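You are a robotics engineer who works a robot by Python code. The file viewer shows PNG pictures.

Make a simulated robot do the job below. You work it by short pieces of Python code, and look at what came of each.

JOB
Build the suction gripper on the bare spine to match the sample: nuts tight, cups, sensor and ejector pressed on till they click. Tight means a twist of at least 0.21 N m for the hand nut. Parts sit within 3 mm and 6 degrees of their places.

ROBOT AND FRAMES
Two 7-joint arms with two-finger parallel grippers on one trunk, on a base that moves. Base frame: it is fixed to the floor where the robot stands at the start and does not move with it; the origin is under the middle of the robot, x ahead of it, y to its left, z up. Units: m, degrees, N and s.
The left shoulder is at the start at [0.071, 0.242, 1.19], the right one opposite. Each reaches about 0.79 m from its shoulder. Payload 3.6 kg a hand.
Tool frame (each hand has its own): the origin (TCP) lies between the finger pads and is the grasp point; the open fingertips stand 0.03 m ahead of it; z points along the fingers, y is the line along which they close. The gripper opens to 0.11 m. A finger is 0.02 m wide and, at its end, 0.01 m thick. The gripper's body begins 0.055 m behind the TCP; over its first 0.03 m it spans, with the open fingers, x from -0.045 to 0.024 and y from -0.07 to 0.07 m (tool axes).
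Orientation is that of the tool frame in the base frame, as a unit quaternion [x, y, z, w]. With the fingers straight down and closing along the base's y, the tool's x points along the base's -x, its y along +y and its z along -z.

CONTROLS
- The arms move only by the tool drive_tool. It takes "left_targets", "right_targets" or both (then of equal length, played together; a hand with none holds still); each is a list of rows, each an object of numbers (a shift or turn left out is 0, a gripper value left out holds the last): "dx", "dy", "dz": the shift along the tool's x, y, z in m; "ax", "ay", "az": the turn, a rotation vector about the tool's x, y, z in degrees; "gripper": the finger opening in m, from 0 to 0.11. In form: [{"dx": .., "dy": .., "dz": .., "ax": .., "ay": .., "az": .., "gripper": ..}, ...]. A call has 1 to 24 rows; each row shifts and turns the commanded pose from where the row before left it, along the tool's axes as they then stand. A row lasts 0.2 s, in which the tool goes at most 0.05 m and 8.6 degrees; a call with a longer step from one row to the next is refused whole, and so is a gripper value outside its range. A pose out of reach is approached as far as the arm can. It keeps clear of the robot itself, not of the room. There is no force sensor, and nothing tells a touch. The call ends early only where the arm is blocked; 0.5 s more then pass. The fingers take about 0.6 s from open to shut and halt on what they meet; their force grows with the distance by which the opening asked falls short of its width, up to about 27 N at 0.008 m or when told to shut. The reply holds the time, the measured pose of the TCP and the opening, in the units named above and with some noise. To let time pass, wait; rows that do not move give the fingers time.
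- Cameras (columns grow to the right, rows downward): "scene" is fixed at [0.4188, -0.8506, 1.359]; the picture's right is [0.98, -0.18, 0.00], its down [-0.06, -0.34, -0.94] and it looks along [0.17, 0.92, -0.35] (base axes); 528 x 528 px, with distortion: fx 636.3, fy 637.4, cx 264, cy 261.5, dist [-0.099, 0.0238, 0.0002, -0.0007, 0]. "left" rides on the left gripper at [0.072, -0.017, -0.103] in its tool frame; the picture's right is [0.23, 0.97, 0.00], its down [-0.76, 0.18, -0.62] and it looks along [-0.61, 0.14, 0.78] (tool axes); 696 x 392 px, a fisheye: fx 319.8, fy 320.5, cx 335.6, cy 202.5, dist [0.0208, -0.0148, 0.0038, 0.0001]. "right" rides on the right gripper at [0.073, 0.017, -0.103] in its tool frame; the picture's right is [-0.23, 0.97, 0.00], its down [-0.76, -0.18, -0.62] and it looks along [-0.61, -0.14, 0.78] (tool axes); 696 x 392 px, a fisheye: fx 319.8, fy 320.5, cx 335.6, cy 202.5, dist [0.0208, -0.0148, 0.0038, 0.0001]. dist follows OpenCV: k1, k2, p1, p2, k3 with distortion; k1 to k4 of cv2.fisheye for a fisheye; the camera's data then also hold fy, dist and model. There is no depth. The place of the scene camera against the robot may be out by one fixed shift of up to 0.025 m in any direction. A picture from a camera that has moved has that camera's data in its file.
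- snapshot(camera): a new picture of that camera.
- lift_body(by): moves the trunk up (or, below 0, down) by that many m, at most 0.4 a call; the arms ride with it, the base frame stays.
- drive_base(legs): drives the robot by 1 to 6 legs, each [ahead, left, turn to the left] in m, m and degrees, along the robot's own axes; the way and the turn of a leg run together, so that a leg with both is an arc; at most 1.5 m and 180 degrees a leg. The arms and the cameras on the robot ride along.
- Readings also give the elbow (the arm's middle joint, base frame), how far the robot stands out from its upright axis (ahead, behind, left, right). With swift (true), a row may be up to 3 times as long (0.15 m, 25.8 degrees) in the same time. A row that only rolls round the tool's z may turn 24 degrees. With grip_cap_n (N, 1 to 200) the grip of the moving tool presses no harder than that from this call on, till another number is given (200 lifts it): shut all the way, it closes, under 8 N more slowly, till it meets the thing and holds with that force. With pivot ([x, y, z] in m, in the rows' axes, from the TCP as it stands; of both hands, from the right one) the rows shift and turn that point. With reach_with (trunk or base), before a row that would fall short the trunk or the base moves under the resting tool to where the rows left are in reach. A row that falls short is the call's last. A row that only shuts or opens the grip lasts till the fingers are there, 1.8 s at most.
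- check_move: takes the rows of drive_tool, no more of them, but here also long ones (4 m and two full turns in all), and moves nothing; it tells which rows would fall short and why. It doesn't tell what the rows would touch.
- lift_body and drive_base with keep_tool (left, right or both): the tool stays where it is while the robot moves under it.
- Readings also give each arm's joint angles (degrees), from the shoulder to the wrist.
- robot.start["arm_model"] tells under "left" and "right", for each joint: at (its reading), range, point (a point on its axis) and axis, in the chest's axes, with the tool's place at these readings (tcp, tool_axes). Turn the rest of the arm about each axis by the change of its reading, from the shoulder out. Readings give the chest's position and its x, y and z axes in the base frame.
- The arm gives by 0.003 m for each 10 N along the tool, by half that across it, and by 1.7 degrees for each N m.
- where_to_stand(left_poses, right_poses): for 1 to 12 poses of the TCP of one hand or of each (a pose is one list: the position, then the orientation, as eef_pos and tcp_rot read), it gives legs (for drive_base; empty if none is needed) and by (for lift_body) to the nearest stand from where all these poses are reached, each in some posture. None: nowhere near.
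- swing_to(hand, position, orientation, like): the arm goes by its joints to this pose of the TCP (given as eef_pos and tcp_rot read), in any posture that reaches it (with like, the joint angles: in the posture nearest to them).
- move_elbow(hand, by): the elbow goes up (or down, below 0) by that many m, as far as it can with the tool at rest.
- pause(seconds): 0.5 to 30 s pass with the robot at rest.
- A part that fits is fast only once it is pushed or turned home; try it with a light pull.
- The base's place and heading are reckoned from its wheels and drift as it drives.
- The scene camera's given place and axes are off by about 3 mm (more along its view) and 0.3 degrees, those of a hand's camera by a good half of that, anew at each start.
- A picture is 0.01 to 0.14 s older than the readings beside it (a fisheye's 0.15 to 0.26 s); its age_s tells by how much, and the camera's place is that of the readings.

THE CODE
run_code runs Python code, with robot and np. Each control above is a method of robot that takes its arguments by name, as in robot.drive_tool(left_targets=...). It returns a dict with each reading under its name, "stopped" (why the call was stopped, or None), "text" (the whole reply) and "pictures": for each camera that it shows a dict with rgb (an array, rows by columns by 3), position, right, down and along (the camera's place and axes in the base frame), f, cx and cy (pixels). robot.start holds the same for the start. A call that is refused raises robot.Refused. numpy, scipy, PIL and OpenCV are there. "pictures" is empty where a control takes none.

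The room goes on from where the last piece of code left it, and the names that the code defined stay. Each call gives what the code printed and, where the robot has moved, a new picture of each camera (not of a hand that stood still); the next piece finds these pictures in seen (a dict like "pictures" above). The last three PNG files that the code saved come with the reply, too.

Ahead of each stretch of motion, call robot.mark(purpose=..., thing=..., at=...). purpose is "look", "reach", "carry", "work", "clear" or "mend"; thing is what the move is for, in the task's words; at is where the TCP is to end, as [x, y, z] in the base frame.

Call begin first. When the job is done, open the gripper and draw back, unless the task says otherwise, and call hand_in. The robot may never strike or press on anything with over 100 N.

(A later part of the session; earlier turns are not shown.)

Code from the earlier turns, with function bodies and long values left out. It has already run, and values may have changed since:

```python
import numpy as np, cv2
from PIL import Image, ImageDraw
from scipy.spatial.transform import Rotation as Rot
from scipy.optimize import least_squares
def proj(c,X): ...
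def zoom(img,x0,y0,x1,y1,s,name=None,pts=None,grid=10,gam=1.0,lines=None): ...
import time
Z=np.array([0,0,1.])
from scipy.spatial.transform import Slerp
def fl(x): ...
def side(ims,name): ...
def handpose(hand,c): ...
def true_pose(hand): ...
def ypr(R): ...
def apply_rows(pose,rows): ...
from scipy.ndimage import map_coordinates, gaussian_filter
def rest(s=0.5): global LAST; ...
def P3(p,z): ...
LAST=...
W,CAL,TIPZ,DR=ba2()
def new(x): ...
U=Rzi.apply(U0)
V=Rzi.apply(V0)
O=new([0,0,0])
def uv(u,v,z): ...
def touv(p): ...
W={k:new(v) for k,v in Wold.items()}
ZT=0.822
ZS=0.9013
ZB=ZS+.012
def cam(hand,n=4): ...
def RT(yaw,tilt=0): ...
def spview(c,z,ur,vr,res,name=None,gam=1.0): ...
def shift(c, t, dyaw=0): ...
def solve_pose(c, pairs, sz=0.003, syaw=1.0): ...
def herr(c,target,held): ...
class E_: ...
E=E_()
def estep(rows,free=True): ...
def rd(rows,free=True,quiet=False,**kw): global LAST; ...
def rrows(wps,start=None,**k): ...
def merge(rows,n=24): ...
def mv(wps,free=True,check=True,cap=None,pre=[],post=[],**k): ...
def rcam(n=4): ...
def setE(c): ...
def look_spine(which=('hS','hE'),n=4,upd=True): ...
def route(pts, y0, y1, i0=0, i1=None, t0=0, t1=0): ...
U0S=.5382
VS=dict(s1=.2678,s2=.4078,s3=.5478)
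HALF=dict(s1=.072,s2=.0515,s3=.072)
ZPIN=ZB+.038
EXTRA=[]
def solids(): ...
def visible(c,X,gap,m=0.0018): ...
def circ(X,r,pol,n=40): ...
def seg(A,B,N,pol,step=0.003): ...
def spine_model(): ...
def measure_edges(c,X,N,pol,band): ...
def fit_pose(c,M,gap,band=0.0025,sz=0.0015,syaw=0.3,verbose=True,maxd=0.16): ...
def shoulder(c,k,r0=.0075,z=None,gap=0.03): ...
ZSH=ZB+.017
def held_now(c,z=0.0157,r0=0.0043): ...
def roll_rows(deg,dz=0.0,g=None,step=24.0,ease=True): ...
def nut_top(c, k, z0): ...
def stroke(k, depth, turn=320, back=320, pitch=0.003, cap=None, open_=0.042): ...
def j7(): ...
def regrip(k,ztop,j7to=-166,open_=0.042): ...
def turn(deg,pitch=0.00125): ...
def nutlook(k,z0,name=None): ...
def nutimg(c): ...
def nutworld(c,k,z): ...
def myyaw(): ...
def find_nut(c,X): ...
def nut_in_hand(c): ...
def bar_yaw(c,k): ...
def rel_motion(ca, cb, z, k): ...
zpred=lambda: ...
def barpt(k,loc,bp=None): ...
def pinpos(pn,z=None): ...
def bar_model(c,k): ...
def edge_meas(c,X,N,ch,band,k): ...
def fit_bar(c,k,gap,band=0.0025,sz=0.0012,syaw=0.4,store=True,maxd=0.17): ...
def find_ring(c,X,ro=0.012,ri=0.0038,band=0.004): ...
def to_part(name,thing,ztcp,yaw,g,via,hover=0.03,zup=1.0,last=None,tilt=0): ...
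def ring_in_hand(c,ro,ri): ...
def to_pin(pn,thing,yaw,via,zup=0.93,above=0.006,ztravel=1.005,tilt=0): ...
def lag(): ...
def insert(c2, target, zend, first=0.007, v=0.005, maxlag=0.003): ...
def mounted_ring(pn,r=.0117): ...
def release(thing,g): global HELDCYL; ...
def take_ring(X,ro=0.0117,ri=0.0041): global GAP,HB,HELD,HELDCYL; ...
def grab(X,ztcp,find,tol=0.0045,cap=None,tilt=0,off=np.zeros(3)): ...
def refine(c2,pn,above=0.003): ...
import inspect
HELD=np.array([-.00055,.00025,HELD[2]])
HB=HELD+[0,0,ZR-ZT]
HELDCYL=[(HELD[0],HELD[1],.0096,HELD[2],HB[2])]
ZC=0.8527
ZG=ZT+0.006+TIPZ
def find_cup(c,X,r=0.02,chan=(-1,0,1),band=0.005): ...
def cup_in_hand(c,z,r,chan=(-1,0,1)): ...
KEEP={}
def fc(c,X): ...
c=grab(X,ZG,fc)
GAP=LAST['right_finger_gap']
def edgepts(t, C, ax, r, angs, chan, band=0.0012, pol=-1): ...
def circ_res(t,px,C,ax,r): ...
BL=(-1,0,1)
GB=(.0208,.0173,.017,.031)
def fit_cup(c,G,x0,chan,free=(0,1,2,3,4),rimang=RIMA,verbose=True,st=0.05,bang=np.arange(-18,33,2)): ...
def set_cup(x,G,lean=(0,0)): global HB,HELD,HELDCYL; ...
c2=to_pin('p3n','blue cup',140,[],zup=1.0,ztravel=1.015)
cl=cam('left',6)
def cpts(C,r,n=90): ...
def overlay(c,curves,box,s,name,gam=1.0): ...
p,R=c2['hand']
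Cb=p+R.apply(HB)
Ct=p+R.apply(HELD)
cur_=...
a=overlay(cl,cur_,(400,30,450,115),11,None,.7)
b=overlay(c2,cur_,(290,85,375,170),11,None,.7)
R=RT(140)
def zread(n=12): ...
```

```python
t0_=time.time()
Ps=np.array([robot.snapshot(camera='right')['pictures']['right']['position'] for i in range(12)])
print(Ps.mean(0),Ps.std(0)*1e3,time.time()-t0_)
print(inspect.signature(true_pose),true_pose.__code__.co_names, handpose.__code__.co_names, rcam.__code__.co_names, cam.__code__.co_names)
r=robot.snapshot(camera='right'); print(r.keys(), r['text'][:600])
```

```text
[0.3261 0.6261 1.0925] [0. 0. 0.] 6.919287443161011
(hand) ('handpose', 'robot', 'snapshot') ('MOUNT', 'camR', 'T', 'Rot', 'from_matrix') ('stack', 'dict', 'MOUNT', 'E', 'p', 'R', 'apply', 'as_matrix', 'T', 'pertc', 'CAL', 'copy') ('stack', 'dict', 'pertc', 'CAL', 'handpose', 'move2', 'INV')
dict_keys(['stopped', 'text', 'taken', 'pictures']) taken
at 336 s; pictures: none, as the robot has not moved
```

```python
ZNT=.9345
def patch_pts(k):
    out=[]; v0=VS[k]; h=HALF[k]+.0125
    for u in np.arange(-h-.002,h+.0021,.001):
        for v in np.arange(-.0145,.0146,.001):
            if abs(u)>.02: out.append((U0S+u,v0+v,ZB))
    for u in np.arange(-.018,.0181,.001):
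        for v in np.arange(-.018,.0181,.001):
            if np.hypot(u,v)<.018: out.append((U0S+u,v0+v,ZNT))
    for u in np.arange(-.022,.0221,.001):
        for v in np.arange(.02,.1,.001):
            for s in(-1,1):
                if .231<v0+s*v<.585: out.append((U0S+u,v0+s*v,ZS))
    a=np.array(out); return O+np.outer(a[:,0],U)+np.outer(a[:,1],V)+np.outer(a[:,2]-O[2],Z)
def travel(c0,c1,k,gap,sxy=0.0005,verbose=False):
    # true travel of the hand camera from picture c0 to c1 (u,v,z), by matching the fixed parts
    X=patch_pts(k); X=X[visible(c0,X+[0,0,.0012],gap,m=.0005)&visible(c1,X+[0,0,.0012],gap,m=.0005)]
    I0=gaussian_filter(np.log(c0['rgb'].astype(np.float32)+12),(0.8,0.8,0)); q=proj(c0,X); s0=np.stack([map_coordinates(I0[...,j],[q[:,1],q[:,0]],order=1) for j in range(3)],1)
    d0=np.array(c1['position'])-np.array(c0['position']); d=d0.copy()
    for sg in (2.0,0.8):
        I1=gaussian_filter(np.log(c1['rgb'].astype(np.float32)+12),(sg,sg,0)); I0=gaussian_filter(np.log(c0['rgb'].astype(np.float32)+12),(sg,sg,0))
        s0=np.stack([map_coordinates(I0[...,j],[q[:,1],q[:,0]],order=1) for j in range(3)],1)
        def f(d):
            q1=proj(c1,X-(d-d0)); s1=np.stack([map_coordinates(I1[...,j],[q1[:,1],q1[:,0]],order=1,mode='nearest') for j in range(3)],1); r=s1-s0; r-=np.median(r,0)
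            return np.r_[r.ravel()/0.15,(d-d0)[:2]/sxy*3]
        s=least_squares(f,d,x_scale=0.001,diff_step=None,loss='soft_l1',f_scale=0.4,jac=lambda d:np.stack([(f(d+e)-f(d-e))/2e-4 for e in np.eye(3)*1e-4],1)); d=s.x
    return np.array([d@U,d@V,d[2]])*1e3,np.array([d0@U,d0@V,d0[2]])*1e3
print(touv(E.p)); cH=rcam(); R=RT(140)
p=pinpos('p3n')-R.apply(HB)
mv([dict(p=p+[0,0,.003],R=R,r=0.001,v=0.004),dict(p=p-[0,0,.005],R=R,v=0.004)],free=False); rest()
c=rcam(); print('lag',lag()*1e3,'travel',travel(cH,c,'s3',GAP)); xh,hb=fit_cup(c,GB,[.0005,0,.002,0,0],BL)
cl=cam('left',6); zoom(cl['rgb'],380,20,480,140,7,'a.png')
```

```text
[0.4659 0.5487 0.9889]
t 336.7 rows 3 est [0.4661 0.5485 0.9789] ypr [140.  -0.   0.] read-est [-0.7 -0.5  2.2] cam-est [ 0.8 -1.4  0.6] drot [ 0.08 -0.23 -0.06] gap 0.0391 q [56, -7, -57, 52, 76, -112, 5] cz 1.3515
lag 1.2720704391232518 travel (array([ 0.94290363, -0.30643315, -9.38622678]), array([  0.38801697,  -0.16552165, -10.05728979]))
cup rim [0.81 0.43 0.85] lean [0.26 0.04] bottom [ 0.95  0.45 31.85] rms 0.124
at 337 s; pictures: scene, right, a.png
```

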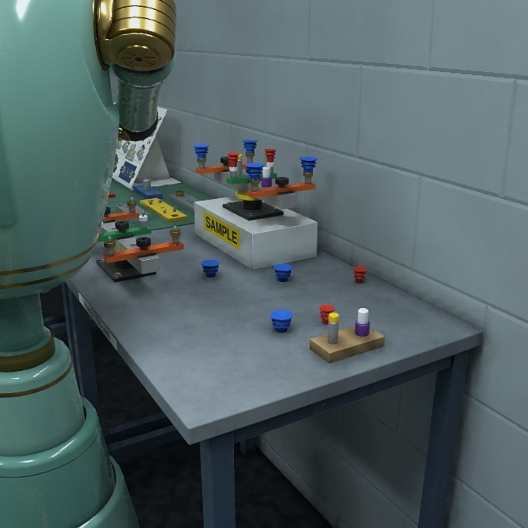

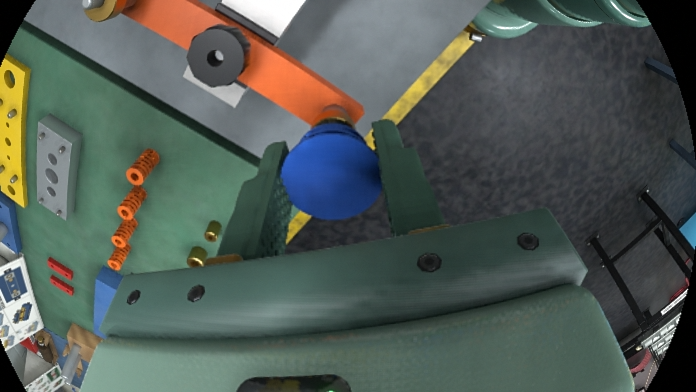

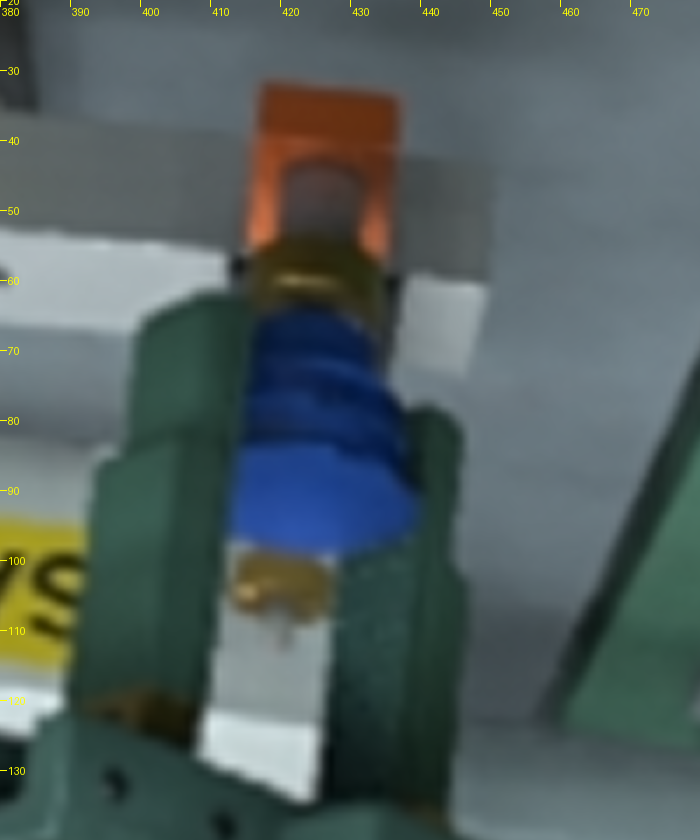

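```python
robot.mark(purpose='work',thing='blue cup',at=fl(E.p-[0,0,.009]))
zH=.9889; PLOG=[]
def press_to(z,k,G,chan,x0,v=0.004):
    mv([dict(p=P3(E.p,z),R=E.R,v=v)],free=False,quiet=True); rest(); c=rcam(3)
    tv,cm=travel(cH,c,k,GAP); x,hb=fit_cup(c,G,x0,chan,verbose=False)
    zt=zH+tv[2]*1e-3
    print('cmd %.4f true %.4f give %.1f mm (read %.1f) | xy %s | rim z %.2f lean %s | top %.4f gap %.4f'%(E.p[2],zt,(zt-E.p[2])*1e3,lag()*1e3,np.round(tv[:2]-cm[:2],1),x[2]*1e3,np.round(np.degrees(x[3:]),1),zt-x[2],LAST['right_finger_gap']))
    PLOG.append((E.p[2],zt,x,c)); return zt,x,c
for z in (.9755,.9720):
    zt,x,c=press_to(z,'s3',GB,BL,[.0006,.0004,.001,0,0])
cl=cam('left',6); zoom(cl['rgb'],380,20,480,140,7,'a.png')
```

```text
Traceback (most recent call last):
  File "code134", line 10, in <module>
    zt,x,c=press_to(z,'s3',GB,BL,[.0006,.0004,.001,0,0])
           ~~~~~~~~^^^^^^^^^^^^^^^^^^^^^^^^^^^^^^^^^^^^^
  File "code134", line 4, in press_to
    mv([dict(p=P3(E.p,z),R=E.R,v=v)],free=False,quiet=True); rest(); c=rcam(3)
    ~~^^^^^^^^^^^^^^^^^^^^^^^^^^^^^^^^^^^^^^^^^^^^^^^^^^^^^
  File "code60", line 37, in mv
    rows=pre+rrows(wps,start=apply_rows((E.p,E.R),pre),**k)+post
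             ~~~~~^^^^^^^^^^^^^^^^^^^^^^^^^^^^^^^^^^^^^^^^^
  File "code60", line 28, in rrows
    for q,Q,g in plan(p,R,wps,**k): rows.append(rel_row(p,R,q,Q,g)); p,R=q,Q
                 ~~~~^^^^^^^^^^^^^
TypeError: plan() got an unexpected keyword argument 'quiet'
at 337 s; pictures: none, as the robot has not moved
```

```python
def press_to(z,k,G,chan,x0,v=0.004):
    mv([dict(p=P3(E.p,z),R=E.R,v=v)],free=False); rest(); c=rcam(3)
    tv,cm=travel(cH,c,k,GAP); x,hb=fit_cup(c,G,x0,chan,verbose=False)
    zt=zH+tv[2]*1e-3
    print('>> cmd %.4f true %.4f give %.1f mm (read %.1f) | xy %s | rim z %.2f lean %s | top %.4f gap %.4f'%(E.p[2],zt,(zt-E.p[2])*1e3,lag()*1e3,np.round(tv[:2]-cm[:2],1),x[2]*1e3,np.round(np.degrees(x[3:]),1),zt-x[2],LAST['right_finger_gap']))
    PLOG.append((E.p[2],zt,x,c)); return zt,x,c
for z in (.9755,.9720):
    zt,x,c=press_to(z,'s3',GB,BL,[.0006,.0004,.001,0,0])
cl=cam('left',6); zoom(cl['rgb'],380,20,480,140,7,'a.png')
```

```text
t 337.8 rows 2 est [0.4661 0.5485 0.9755] ypr [140.  -0.   0.] read-est [-0.5 -1.1  2.6] cam-est [0.2 0.4 1.4] drot [0.13 0.01 0.4 ] gap 0.0391 q [56, -7, -57, 51, 76, -111, 3] cz 1.3515
>> cmd 0.9755 true 0.9764 give 0.9 mm (read 1.8) | xy [-0.   0.5] | rim z 0.42 lean [ 1.2 -0.7] | top 0.9760 gap 0.0391
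t 338.9 rows 2 est [0.4661 0.5485 0.972 ] ypr [140.  -0.   0.] read-est [ 0.7 -0.3  3.7] cam-est [-0.6 -1.5  2.4] drot [ 0.09 -0.1   0.41] gap 0.0391 q [56, -8, -57, 50, 75, -110, 3] cz 1.3518
>> cmd 0.9720 true 0.9745 give 2.5 mm (read 3.0) | xy [0.1 0.2] | rim z 0.95 lean [ 1.1 -0. ] | top 0.9736 gap 0.0391
at 339 s; pictures: scene, right, a.png
```

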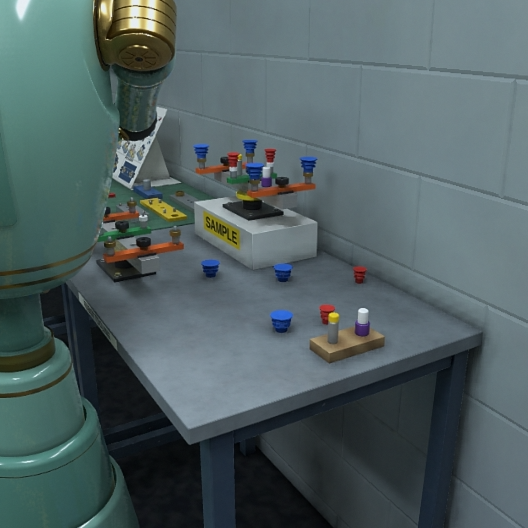

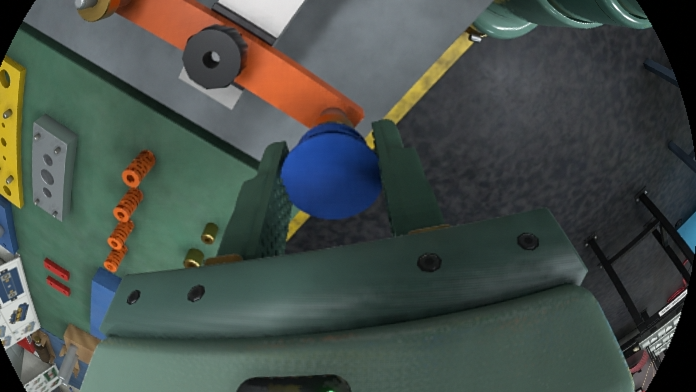

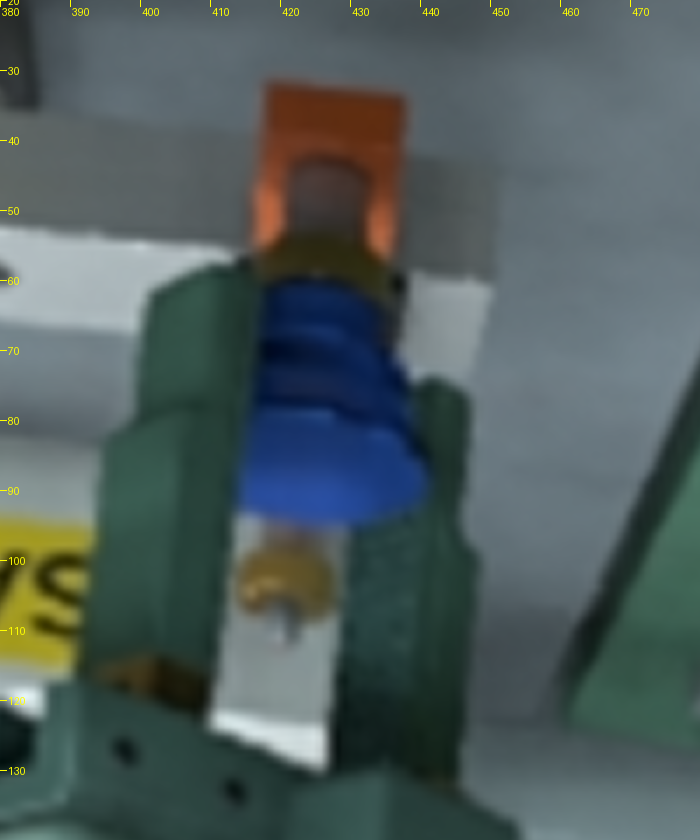

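```python
for z in (.9695,.9670):
    zt,x,c=press_to(z,'s3',GB,BL,[.0006,.0004,.001,0,0])
cl=cam('left',6); zoom(cl['rgb'],380,20,480,140,7,'a.png')
```

```text
t 339.8 rows 1 est [0.4661 0.5485 0.9695] ypr [140.  -0.   0.] read-est [ 0.7 -0.3  6.2] cam-est [-0.6 -1.5  4.8] drot [ 0.1  -0.08  0.42] gap 0.0391 q [56, -8, -57, 50, 75, -110, 3] cz 1.3517
>> cmd 0.9695 true 0.9745 give 5.0 mm (read 5.5) | xy [0.1 0.2] | rim z 0.91 lean [1.1 0. ] | top 0.9736 gap 0.0391
t 340.7 rows 1 est [0.4661 0.5485 0.967 ] ypr [140.  -0.   0.] read-est [ 0.7 -0.3  8.7] cam-est [-0.6 -1.5  7.4] drot [ 0.11 -0.07  0.42] gap 0.0391 q [56, -8, -57, 50, 75, -110, 2] cz 1.3517
>> cmd 0.9670 true 0.9746 give 7.6 mm (read 8.0) | xy [0.  0.2] | rim z 0.86 lean [1.3 0.1] | top 0.9737 gap 0.0391
at 341 s; pictures: scene, a.png
```

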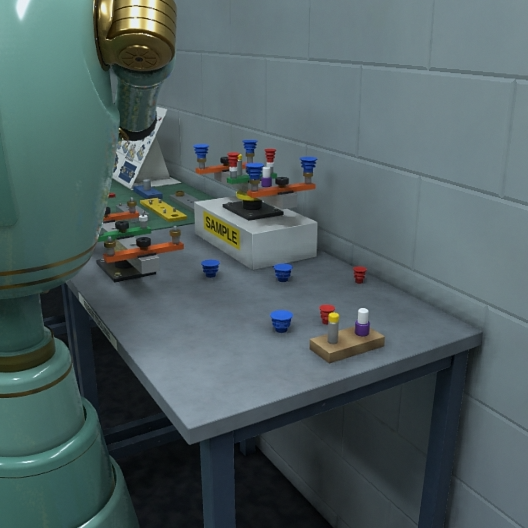

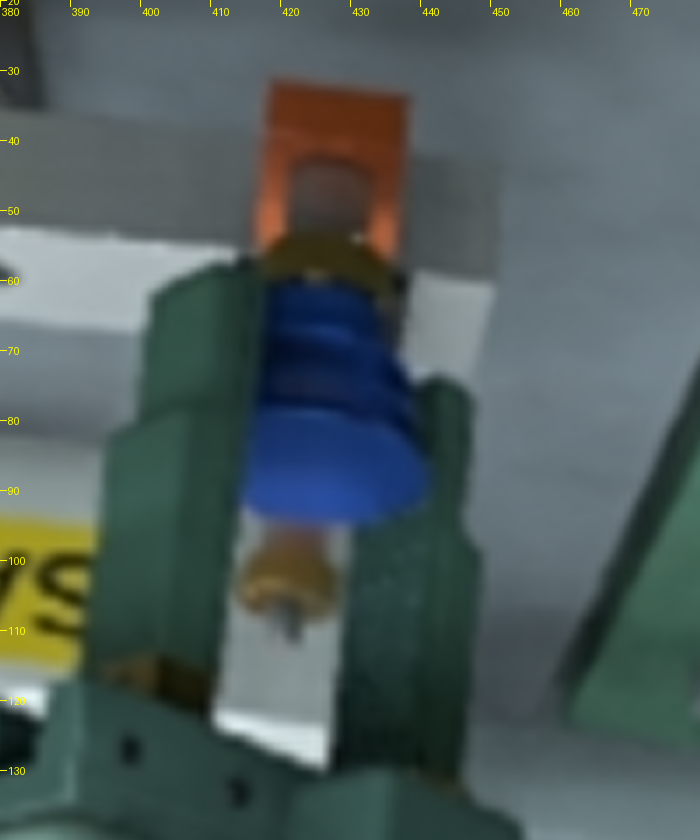

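```python
zt,x,c=press_to(.9772,'s3',GB,BL,[.0006,.0004,.001,0,0])
cl=cam('left',6); zoom(cl['rgb'],380,20,480,140,7,'a.png')
```

```text
t 342.1 rows 3 est [0.4661 0.5485 0.9772] ypr [140.  -0.   0.] read-est [ 0.8 -0.3 -1.5] cam-est [-0.5 -1.6 -2.9] drot [ 0.09 -0.07  0.4 ] gap 0.0391 q [56, -7, -57, 51, 76, -111, 4] cz 1.3513
>> cmd 0.9772 true 0.9745 give -2.7 mm (read -2.2) | xy [0.2 0.1] | rim z 0.96 lean [1.  0.1] | top 0.9735 gap 0.0391
at 343 s; pictures: scene, a.png
```

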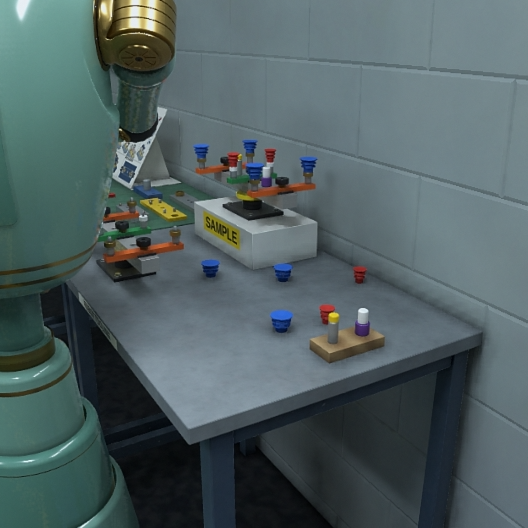

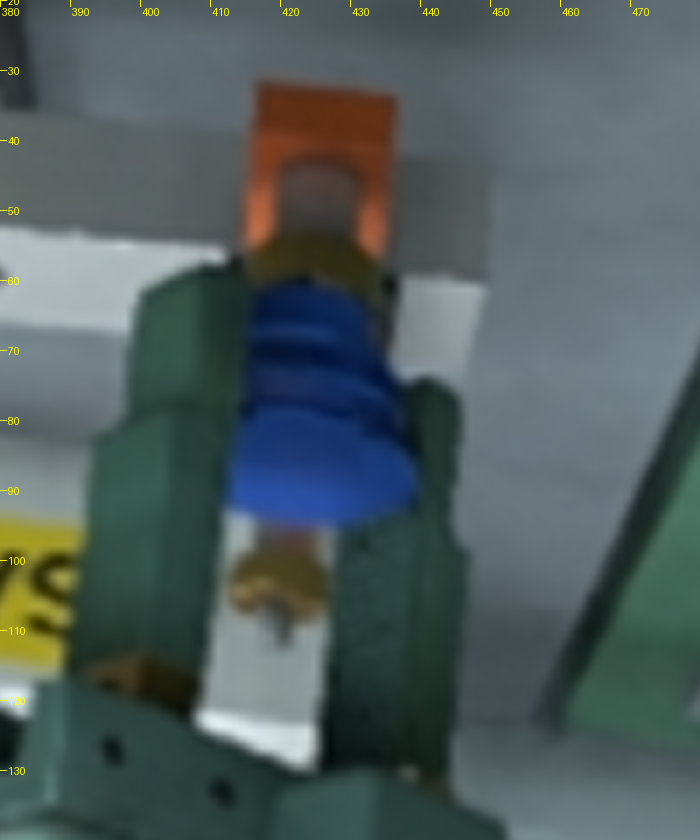

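```python
release('blue cup',0.056)
def mounted_cup(pn,r):
    p=touv(pinpos(pn)); EXTRA.append((p[0],p[1],r,.955,.974)); EXTRA.append((p[0],p[1],.0112,.94,.955))
mounted_cup('p3n',.021)
LOOSE={'bA':(.021,.853),'bB':(.021,.853),'bD':(.021,.853),'r1':(.015,.853),'r2':(.015,.853),'sen':(.009,.893),'ej':(.0125,.886)}
def obstacles(skip=()):
    cyl,box=solids(); cyl=[('spine',)+tuple(x) for x in cyl]; box=[('spine',)+tuple(x) for x in box]
    for k,(r,z) in LOOSE.items():
        if k not in skip: p=touv(W[k]); cyl.append((k,p[0],p[1],r,ZT,z))
    for u,v,r in ((.807,.266,.022),(.807,.542,.022),(.946,.263,.022),(.8244,.4046,.016)): cyl.append(('sample cup',u,v,r,.99,1.064))
    box+=[('sample box',.787,1.0,.25,.58,ZT,.908),('sample bars',.793,.96,.25,.56,.96,1.025),('wall',1.005,1.2,-1,1,0,2),('block',.684,.812,-.195,-.125,ZT,.842)]
    return cyl,box
def boxpts(x,y,z,s=0.006):
    g=np.stack(np.meshgrid(*[np.linspace(a,b,max(2,int((b-a)/s)+1)) for a,b in (x,y,z)],indexing='ij'),-1)
    m=np.zeros(g.shape[:3],bool); m[[0,-1]]=m[:,[0,-1]]=m[:,:,[0,-1]]=True; return g[m]
BODY=np.r_[boxpts((-.045,.024),(-.066,.066),(-.11,-.055),.008),boxpts((.024,.099),(-.008,.042),(-.14,-.083),.008),boxpts((-.045,.045),(-.045,.045),(-.24,-.11),.012)]
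def handpts(g):
    f=np.r_[boxpts((-.01,.01),(g/2,g/2+.011),(.008,TIPZ),.005),boxpts((-.012,.012),(g/2,g/2+.018),(-.055,.008),.006)]
    out=[BODY,f,f*[1,-1,1]]
    for a,b,r,z0,z1 in HELDCYL:
        for z in (z0,z1): out.append(cpts(np.array([a,b,z]),r,17))
    return np.concatenate(out)
def clearance(wps,g,skip=(),trim=(0,0)):
    rows=rrows([dict(w) for w in wps],start=(E.p,E.R)); poses=[(E.p,E.R)]
    for r in rows: poses.append(apply_rows(poses[-1],[r])[:2])
    Hp=handpts(g); cyl,box=obstacles(skip); best={}
    for i,((p0,R0),(p1,R1)) in enumerate(zip(poses,poses[1:])):
        if i<trim[0] or i>=len(rows)-trim[1]: continue
        for f in (.25,.5,.75,1):
            Q=p0+f*(p1-p0)+Slerp([0,1],Rot.concatenate([R0,R1]))(f).apply(Hp); u=(Q-O)@U; v=(Q-O)@V; z=Q[:,2]
            for n,a,b,r,z0,z1 in cyl:
                d=np.hypot(np.maximum(np.hypot(u-a,v-b)-r,0),np.maximum(np.maximum(z-z1,z0-z),0)); j=d.argmin(); key=(n,round(a,2),round(b,2))
                if d[j]<best.get(key,(1,))[0]: best[key]=(d[j],i,Hp[j])
            for n,a,b,e,f_,z0,z1 in box:
                d=np.linalg.norm(np.maximum(np.c_[np.maximum(a-u,u-b),np.maximum(e-v,v-f_),np.maximum(z0-z,z-z1)],0),axis=1); j=d.argmin(); key=(n,round(a,2),round(e,2))
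                if d[j]<best.get(key,(1,))[0]: best[key]=(d[j],i,Hp[j])
    print(len(rows),'rows; nearest:',[(k[0],float(k[1]),float(k[2]),round(float(v[0])*1e3),'row',v[1],np.round(v[2],2).tolist()) for k,v in sorted(best.items(),key=lambda kv:kv[1][0])[:5]])
    return min(v[0] for v in best.values())
def part_path(name,ztcp,yaw,g,via,hover=0.04,zup=1.015,last=np.zeros(3),tilt=0,t0=0,rl=0.04,i0=0,i1=None):
    pg=P3(W[name],ztcp); pg=pg+np.array(RT(yaw,tilt).apply([0,0,0]))
    pts=[dict(p=P3(E.p,zup),r=0.012,g=g)]+[dict(p=q,r=0.08) for q in via]+[dict(p=pg+[0,0,hover+.05]+last,r=rl),dict(p=pg+[0,0,hover])]
    return route(pts,myyaw(),yaw,i0,len(pts)-2 if i1 is None else i1,t0,tilt),pg
for yaw in (140,150,160):
    wps,pg=part_path('bB',ZG,yaw,.056,[uv(.672,.30,1.015)],zup=1.018,last=0.004*V)
    clearance(wps+[dict(p=pg,R=RT(yaw))],.056,skip=('bB',),trim=(1,0))
```

```text
15 rows; nearest: [('spine', 0.45, 0.26, 1, 'row', 14, [-0.04, 0.06, -0.06]), ('spine', 0.61, 0.27, 4, 'row', 13, [-0.04, 0.05, -0.06]), ('spine', 0.47, 0.55, 7, 'row', 1, [0.0, 0.03, 0.02]), ('sample cup', 0.81, 0.27, 32, 'row', 13, [0.04, -0.04, -0.19]), ('sample box', 0.79, 0.25, 35, 'row', 14, [0.02, -0.07, -0.06])]
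15 rows; nearest: [('spine', 0.47, 0.55, 7, 'row', 1, [0.0, 0.03, 0.02]), ('spine', 0.45, 0.26, 7, 'row', 14, [-0.04, 0.05, -0.06]), ('spine', 0.61, 0.27, 12, 'row', 13, [-0.04, 0.04, -0.06]), ('sample cup', 0.81, 0.27, 21, 'row', 10, [0.1, -0.01, -0.09]), ('sample bars', 0.79, 0.25, 23, 'row', 11, [0.1, -0.01, -0.08])]
15 rows; nearest: [('spine', 0.47, 0.55, 7, 'row', 1, [0.0, 0.03, 0.02]), ('sample cup', 0.81, 0.27, 7, 'row', 11, [0.1, -0.01, -0.12]), ('sample bars', 0.79, 0.25, 8, 'row', 11, [0.1, -0.01, -0.09]), ('spine', 0.45, 0.26, 14, 'row', 14, [-0.04, 0.03, -0.06]), ('spine', 0.61, 0.27, 19, 'row', 13, [-0.04, 0.03, -0.06])]
at 343 s; pictures: scene, right
```

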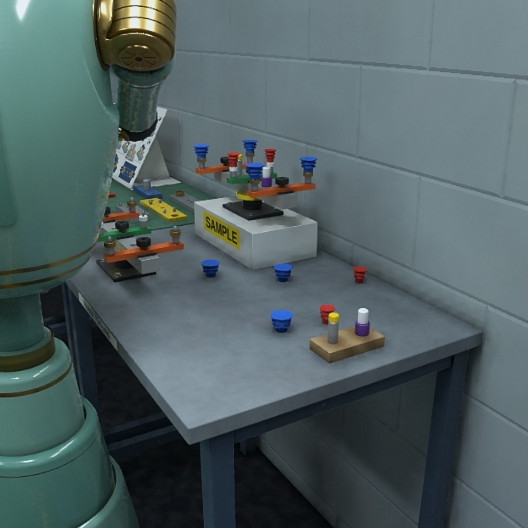

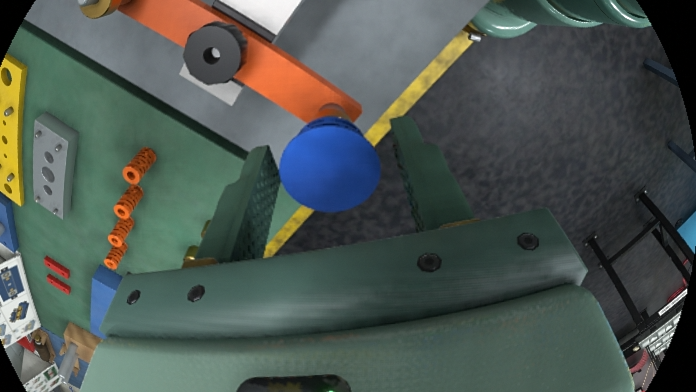

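```python
def go_part(wps,pg,thing):
    robot.mark(purpose='reach',thing=thing,at=fl(pg)); mv(wps); rest(); print('elbow',touv(LAST['right_elbow'])); return rcam()
wps,pg=part_path('bB',ZG,151,.056,[uv(.672,.30,1.015)],zup=1.018,last=0.002*V)
c=go_part(wps,pg,'blue cup')
X,e=find_cup(c,P3(W['bB'],ZC),.021)
```

```text
t 346.7 rows 14 est [0.6919 0.2696 0.8963] ypr [151.16   0.09   0.07] read-est [ 0.7  0.  -0.2] cam-est [0.3 0.1 0.4] drot [-0.1   0.23  0.35] gap 0.0559 q [15, 42, -32, 99, 76, -106, -27] cz 1.352
elbow [ 0.6755 -0.0165  1.1188]
  rim [0.6915 0.2694 0.8527] 20.78 0.05
at 347 s; pictures: scene, right
```

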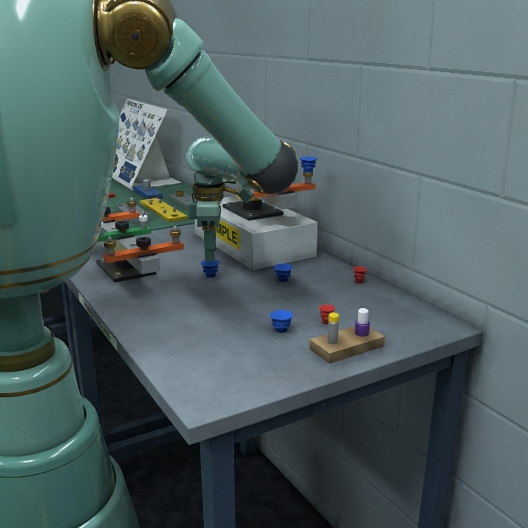

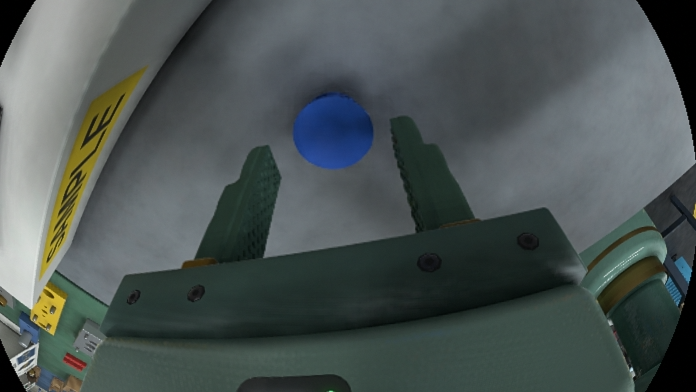

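```python
def take_cup(name,X,G,chan,ztcp=None,tilt=0,off=np.zeros(3)):
    global GAP
    def fc(c,X):
        KEEP['open']=c; return find_cup(c,X,G[0],chan,band=.003)
    c=grab(X,ZG if ztcp is None else ztcp,fc,tilt=tilt,off=off); GAP=LAST['right_finger_gap']; LOOSE.pop(name)
    z0=E.p[2]-ZC
    xo,_=fit_cup(KEEP['open'],G,[0,0,z0,0,0],chan); xh,_=fit_cup(c,G,[xo[0],.0003,z0-.0015,0,0],chan)
    return c,xo,xh
c,xo,xh=take_cup('bB',X,GB,BL)
```

```text
t 348.3 rows 5 est [0.6915 0.269  0.8561] ypr [151.24   0.06   0.07] read-est [-0.2 -1.   0.4] cam-est [ 0.4 -0.1 -0.4] drot [-0.18  0.23  0.23] gap 0.0559 q [14, 38, -32, 92, 69, -99, -34] cz 1.3516
  rim [0.6915 0.2689 0.8527] 20.69 0.05
moved by [ 0.2 -0.5  0. ] fit 0.05
t 349.4 rows 1 est [0.6915 0.269  0.8561] ypr [151.24   0.06   0.07] read-est [0.8 0.4 0.5] cam-est [ 1.5  0.1 -0.7] drot [-0.23 -0.31  0.18] gap 0.0389 q [14, 38, -32, 92, 69, -100, -33] cz 1.3516
cup rim [-0.13  0.2   4.06] lean [-0.84 -0.77] bottom [-0.58 -0.21 35.05] rms 0.125
cup rim [-0.31  0.14  2.58] lean [-1.    0.15] bottom [-0.86  0.22 33.57] rms 0.132
at 349 s; pictures: scene, right
```

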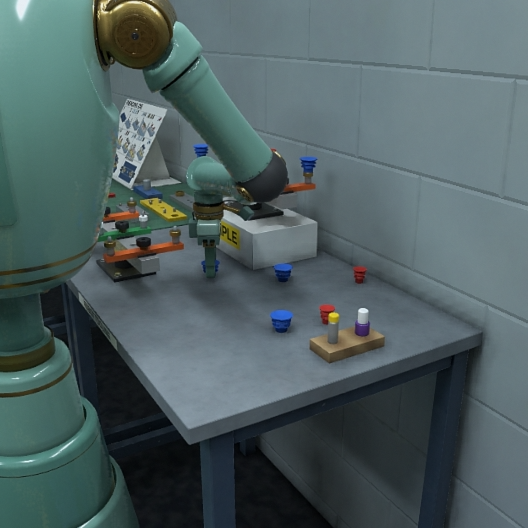

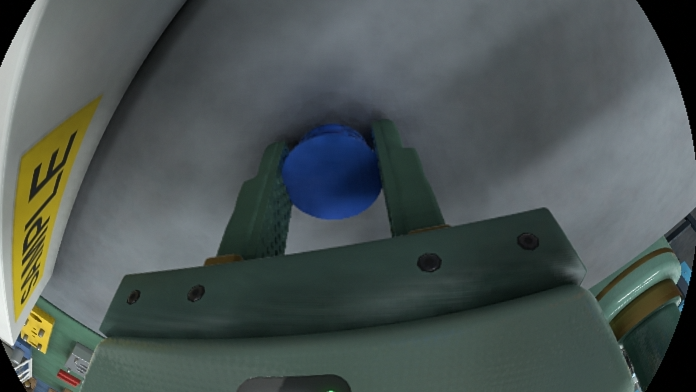

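```python
def pin_path(tg,yaw,via,zup=1.0,above=0.006,ztravel=1.015,tilt=0,t0=0,rup=0.05,i0=0,up=np.zeros(3)):
    R=RT(yaw,tilt); o=R.apply(HB); p=tg-o+[0,0,above]
    pts=[dict(p=P3(E.p,zup)+up,r=rup)]+[dict(p=q,r=0.1) for q in via]+[dict(p=P3(p,max(ztravel,p[2]+.022)),r=0.018),dict(p=p,v=0.012)]
    return route(pts,myyaw(),yaw,i0,len(pts)-2,t0,tilt),p
def go_pin(wps,p,pn,thing,G,chan):
    robot.mark(purpose='carry',thing=thing,at=fl(p-[0,0,.016])); mv(wps); rest(); print('elbow',touv(LAST['right_elbow']))
    c=fit_bar(rcam(6),'s'+pn[1],GAP); herr(c,pinpos(pn),HB); fit_cup(c,G,np.r_[HELD,0,0],chan); return c
set_cup([0.,.00025,.002],GB)
wps,p=pin_path(pinpos('p3f'),115,[])
d=clearance(wps,GAP,trim=(0,2))
assert d>0.006
c2=go_pin(wps,p,'p3f','blue cup',GB,BL)
def check_view(c2,pn,G,boxl):
    cl=cam('left',6); p,R=c2['hand']; Cb=p+R.apply(HB); Ct=p+R.apply(HELD); blue=G[0]>.018; rr=.0117 if blue else .0093
    cu=[cpts(pinpos(pn,ZB),.0078,30),cpts(pinpos(pn,ZSH+.001),rr,40),cpts(pinpos(pn,ZSH+.0107),rr,40),cpts(pinpos(pn,ZPIN),.0035 if blue else .0025,16),cpts(Cb,.0111 if blue else .009,40),cpts(Ct,G[0],60)]
    q=proj(cl,pinpos(pn))[0].astype(int)
    a=overlay(cl,cu,(q[0]-25,max(0,q[1]-40),q[0]+25,max(0,q[1]-40)+85),11,None,.7); b=overlay(c2,cu,(290,85,375,170),11,None,.7)
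    side([Image.fromarray(a),Image.fromarray(b)],'a.png')
check_view(c2,'p3f',GB,None)
```

```text
14 rows; nearest: [('spine', 0.45, 0.26, 9, 'row', 0, [-0.04, 0.04, -0.06]), ('spine', 0.61, 0.27, 14, 'row', 1, [-0.04, 0.04, -0.06]), ('sample cup', 0.81, 0.27, 17, 'row', 4, [0.1, -0.01, -0.08]), ('sample bars', 0.79, 0.25, 24, 'row', 3, [0.1, -0.01, -0.08]), ('spine', 0.61, 0.55, 25, 'row', 11, [-0.01, 0.0, 0.03])]
t 352.6 rows 14 est [0.61   0.5494 0.9907] ypr [115.02  -0.13  -0.09] read-est [0.4 0.1 0.1] cam-est [-1.   1.2  0.5] drot [-0.08 -0.37  0.06] gap 0.0388 q [61, 1, -48, 41, 74, -109, 9] cz 1.3511
elbow [0.5859 0.2635 1.2073]
fix u,v,z,yaw [-0.12 -0.45 -0.5  -0.11] sd [0.25 0.17 0.45] bar [ 0.24 -0.26  0.14] rms 0.24 {'hS': (40, -0.01), 'e-10.43': (23, -0.09), 'e10.43': (18, -0.12), 'side': (74, -0.07), 'end-1': (3, 0.54), 'end1': (15, 0.09)}
held - target (u,v,z) mm [-0.71  1.08  5.94] yaw 114.92
cup rim [0.15 0.53 1.81] lean [-0.1  -0.95] bottom [ 0.1   0.02 32.8 ] rms 0.106
at 353 s; pictures: scene, right, a.png
```

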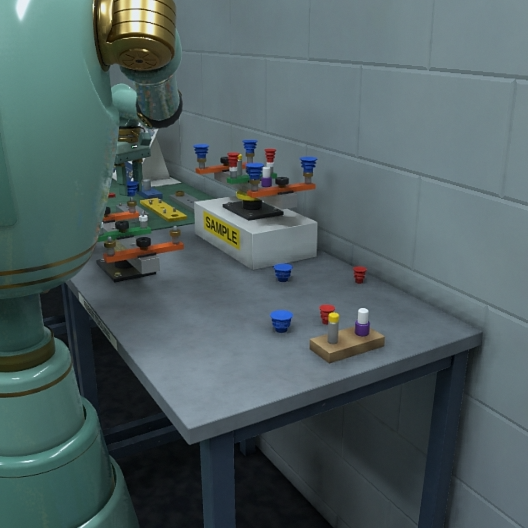

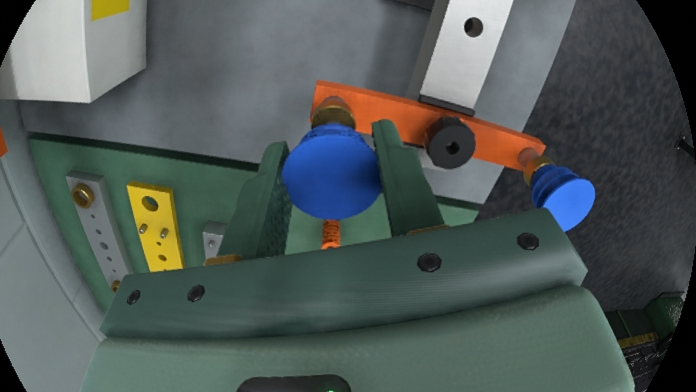

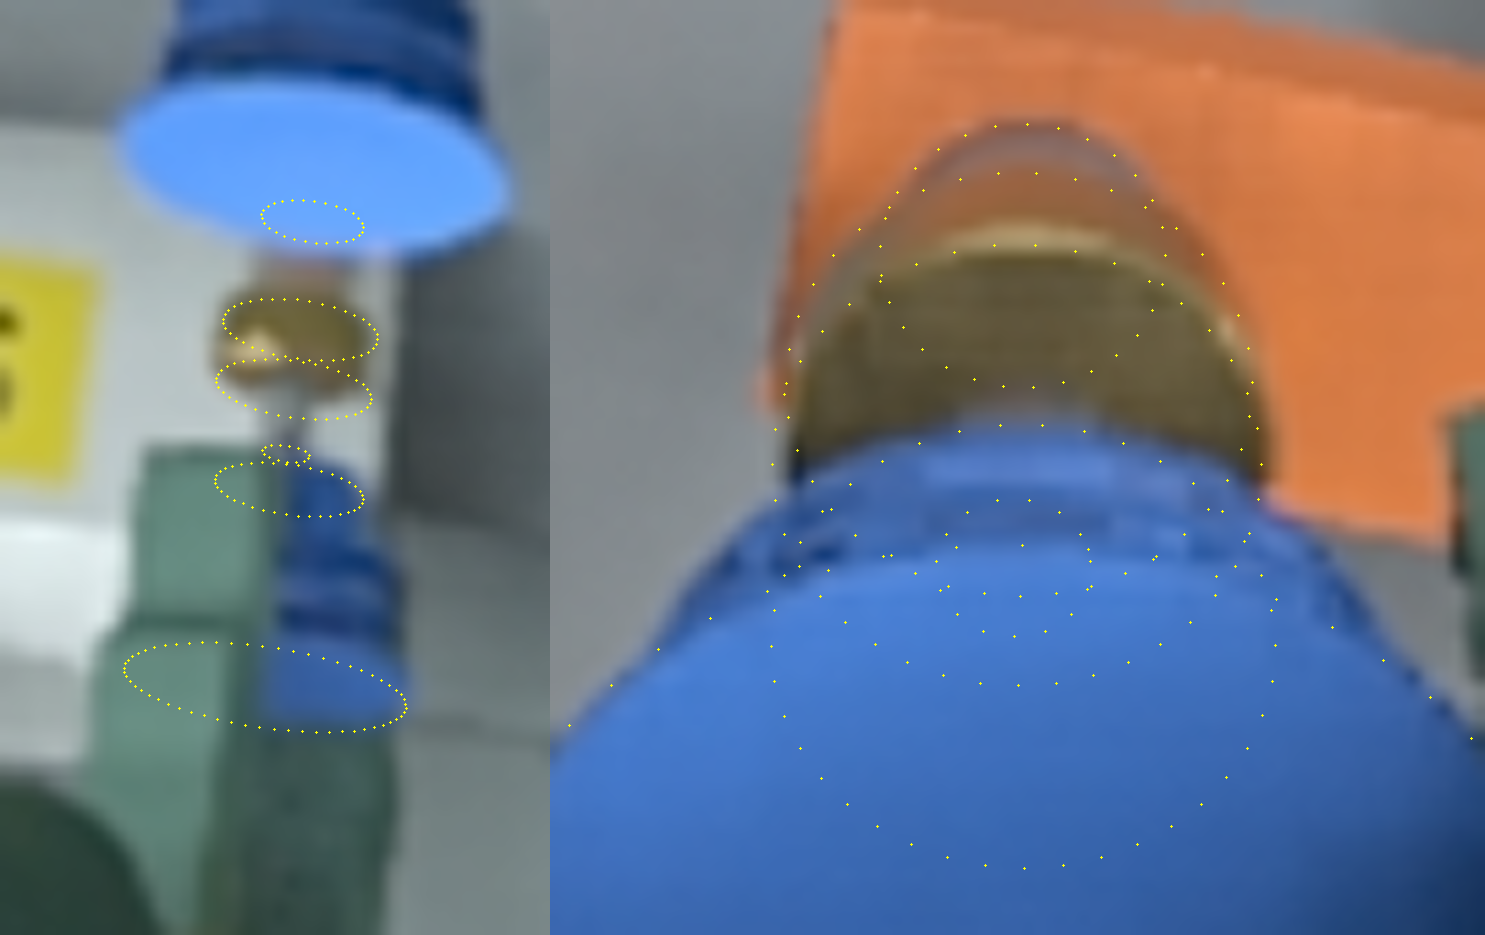

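```python
def seat_cup(c2,pn,G,chan,thing,top=.9732,adj=np.zeros(3)):
    global cH,zH
    setE(c2); E.p=E.p+adj; cH=rcam(4); zH=E.p[2]; k='s'+pn[1]
    R=RT(myyaw(),round(ypr(E.R)[1]/5)*5); o=R.apply(HB); p=pinpos(pn)-o; x0=np.r_[HELD,0,0]
    mv([dict(p=p+[0,0,.003],R=R,r=0.001,v=0.004),dict(p=p-[0,0,.005],R=R,v=0.004)],free=False); rest()
    c=rcam(3); tv,cm=travel(cH,c,k,GAP); give=(tv[2]-cm[2]); x,hb=fit_cup(c,G,x0,chan); print('entry give',round(give,1),'read',round(lag()*1e3,1),np.round(tv-cm,1))
    if give>2.2 or abs(x[2]-HELD[2])>0.002 or np.abs(x[3:]).max()>np.radians(4): raise RuntimeError('did not enter')
    zs=top-R.apply(HELD)[2]
    robot.mark(purpose='work',thing=thing,at=fl(P3(p,zs)))
    zt,x,c=press_to(zs-.006,k,G,chan,x0)
    zt2,x,c=press_to(zt+.0027,k,G,chan,x0)
    print('HOLDS' if zt2-zt<0.001 else 'CAME UP')
seat_cup(c2,'p3f',GB,BL,'blue cup')
cl=cam('left',6); zoom(cl['rgb'],380,20,480,140,7,'a.png')
```

```text
t 354.0 rows 3 est [0.6107 0.5478 0.9793] ypr [114.92  -0.     0.  ] read-est [ 0.  -0.   1.7] cam-est [-0.8 -1.8  1.2] drot [-0.19  0.1   0.17] gap 0.0388 q [61, 1, -48, 40, 74, -107, 8] cz 1.3511
cup rim [0.29 0.59 1.53] lean [ 0.5  -1.07] bottom [ 0.56  0.02 32.52] rms 0.115
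entry give 1.0 read 1.5 [-0.1 -0.6  1. ]
t 355.5 rows 3 est [0.6107 0.5478 0.9692] ypr [114.92  -0.     0.  ] read-est [0.  0.3 7.6] cam-est [-0.8 -1.   5.8] drot [-0.17  0.43  0.17] gap 0.0388 q [61, 0, -48, 37, 73, -104, 5] cz 1.3522
>> cmd 0.9692 true 0.9760 give 6.8 mm (read 6.7) | xy [-0.6 -0.7] | rim z 1.74 lean [ 0.2 -1.2] | top 0.9743 gap 0.0388
t 356.9 rows 3 est [0.6107 0.5478 0.9787] ypr [114.92  -0.     0.  ] read-est [ 0.   0.3 -1.9] cam-est [ 0.2 -1.  -3.1] drot [-0.35  0.39  0.17] gap 0.0388 q [60, 1, -48, 39, 73, -106, 7] cz 1.3522
>> cmd 0.9787 true 0.9761 give -2.6 mm (read -2.5) | xy [-0.5 -0.9] | rim z 1.80 lean [ 0.  -1.2] | top 0.9743 gap 0.0388
HOLDS
at 357 s; pictures: scene, right, a.png
```

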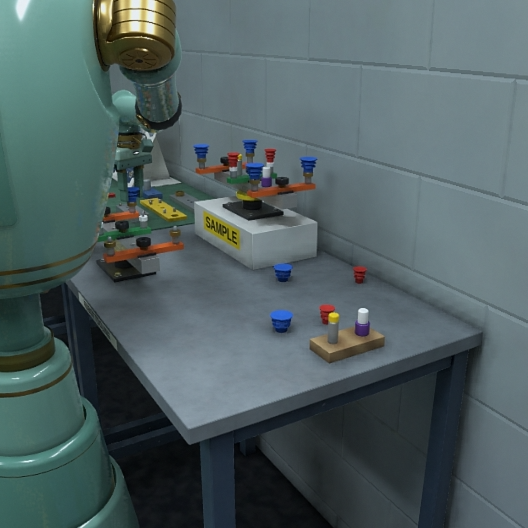

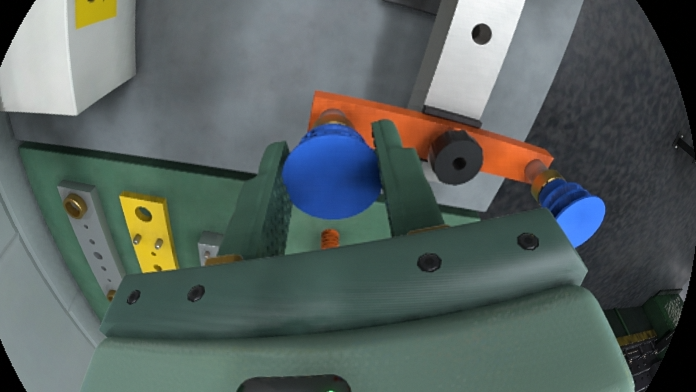

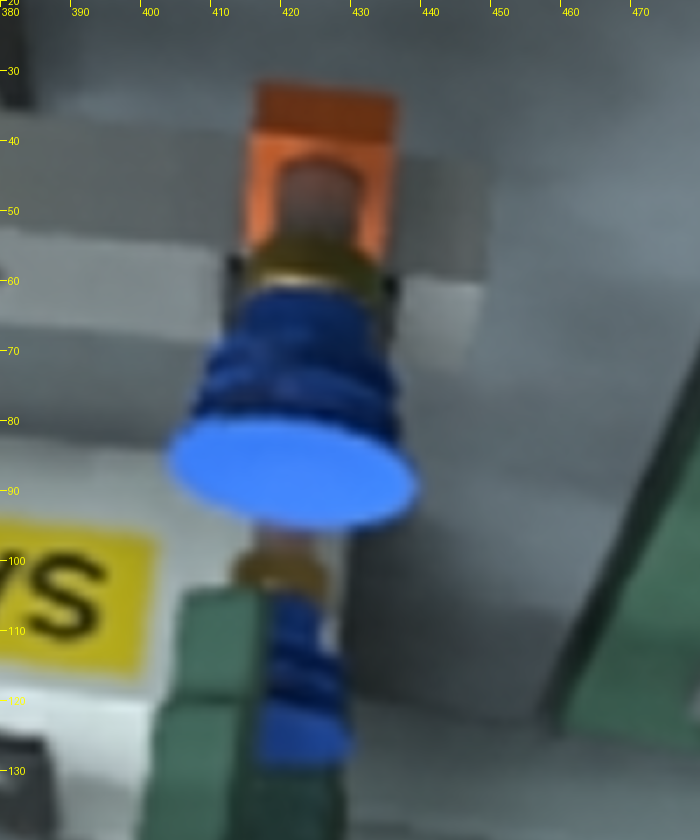

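```python
release('blue cup',0.056); mounted_cup('p3f',.021)
wps,pg=part_path('r1',ZG,115,.044,[uv(.69,.17,1.015)],zup=1.02,last=-0.01*U+0.03*V)
wps[0]['g']=.056; wps[1]['g']=.044
d=clearance(wps+[dict(p=pg,R=RT(115))],.056,skip=('r1',),trim=(1,0)); assert d>0.006
c=go_part(wps,pg,'red cup')
RD=(1,-1,0)
X,e=find_cup(c,P3(W['r1'],ZC),.0148,RD); CR1=c
zoom(c['rgb'],280,80,385,180,8,'a.png')
```

```text
20 rows; nearest: [('spine', 0.61, 0.55, 7, 'row', 1, [0.0, 0.03, 0.02]), ('bA', 0.68, -0.04, 30, 'row', 19, [-0.01, 0.05, 0.01]), ('block', 0.68, -0.2, 35, 'row', 19, [0.01, 0.05, 0.01]), ('spine', 0.54, 0.55, 36, 'row', 1, [-0.01, 0.04, 0.03]), ('spine', 0.59, 0.41, 39, 'row', 5, [-0.01, 0.04, 0.03])]
t 362.8 rows 19 est [ 0.7771 -0.0597  0.8966] ypr [115.04   0.19   0.  ] read-est [1.1 0.1 0.6] cam-est [-0.3  0.4 -0.3] drot [0.23 0.23 0.07] gap 0.0436 q [-49, 39, 34, 105, 79, -87, -45] cz 1.35
elbow [ 0.5697 -0.2308  1.1841]
  rim [ 0.7757 -0.0624  0.8527] 14.94 0.05
at 363 s; pictures: scene, right, a.png
```

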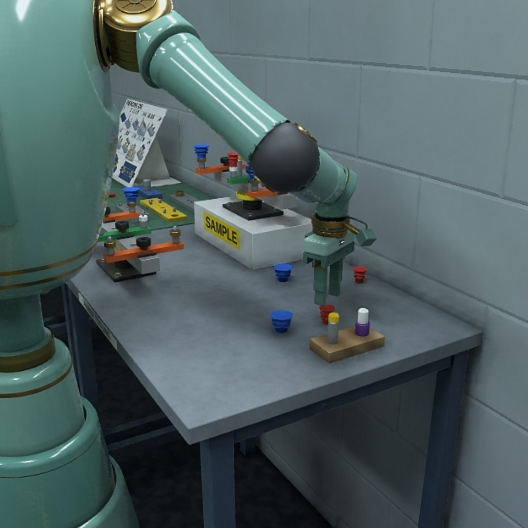

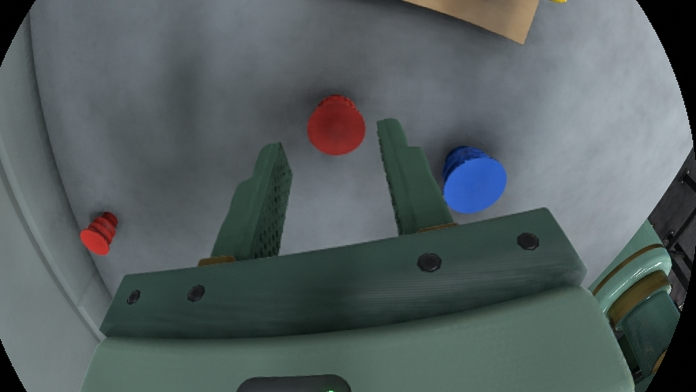

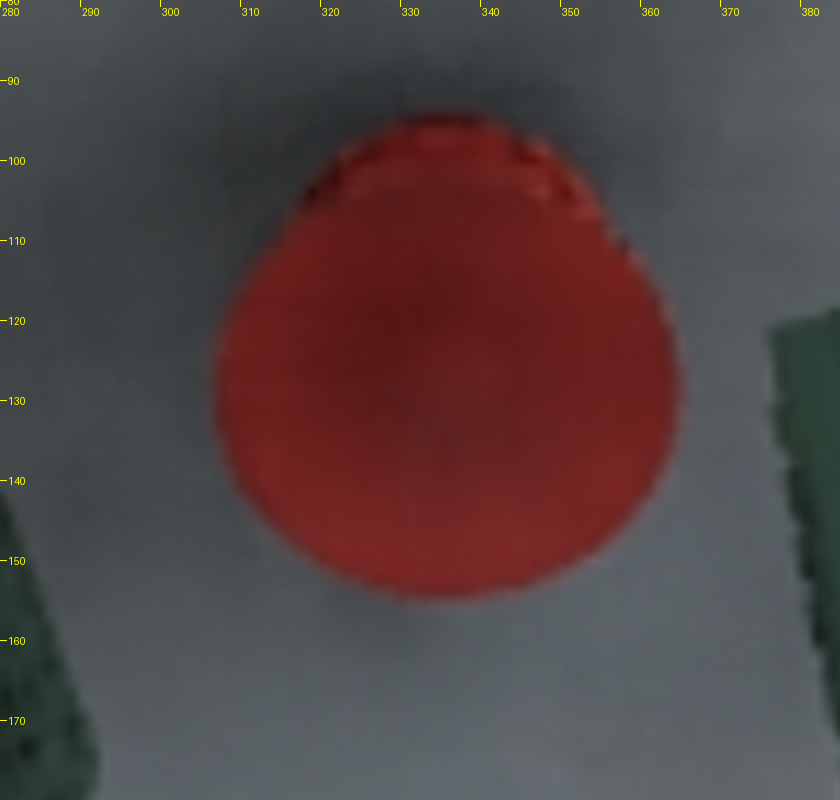

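```python
GR=(.0148,.009,.0305,.031)
c,xo,xh=take_cup('r1',X,GR,RD); CR2=c
side([zoom(KEEP['open']['rgb'],280,110,385,215,7,gam=.7),zoom(c['rgb'],280,110,385,215,7,gam=.7)],'a.png')
```

```text
t 364.4 rows 5 est [ 0.7756 -0.0619  0.8563] ypr [115.11  -0.01  -0.05] read-est [0.2 0.7 1. ] cam-est [-0.3  0.6 -0.6] drot [ 0.08 -0.13  0.19] gap 0.0436 q [-44, 37, 29, 98, 73, -82, -49] cz 1.35
  rim [ 0.7773 -0.0644  0.8527] 14.43 0.05
moved by [ 2.1 -1.3  0. ] fit 0.05
t 365.2 rows 1 est [ 0.7756 -0.0619  0.8563] ypr [115.11  -0.01  -0.05] read-est [0.5 0.2 1.4] cam-est [ 0.1  0.1 -0.3] drot [ 0.04 -0.09  0.13] gap 0.0274 q [-44, 37, 29, 98, 73, -82, -49] cz 1.35
cup rim [ 1.11 -0.92  7.03] lean [-6.06  3.42] bottom [-2.15  0.92 37.81] rms 0.353
cup rim [1.21 0.12 3.68] lean [-2.31 -1.29] bottom [-0.04 -0.58 34.64] rms 0.115
at 365 s; pictures: scene, right, a.png
```

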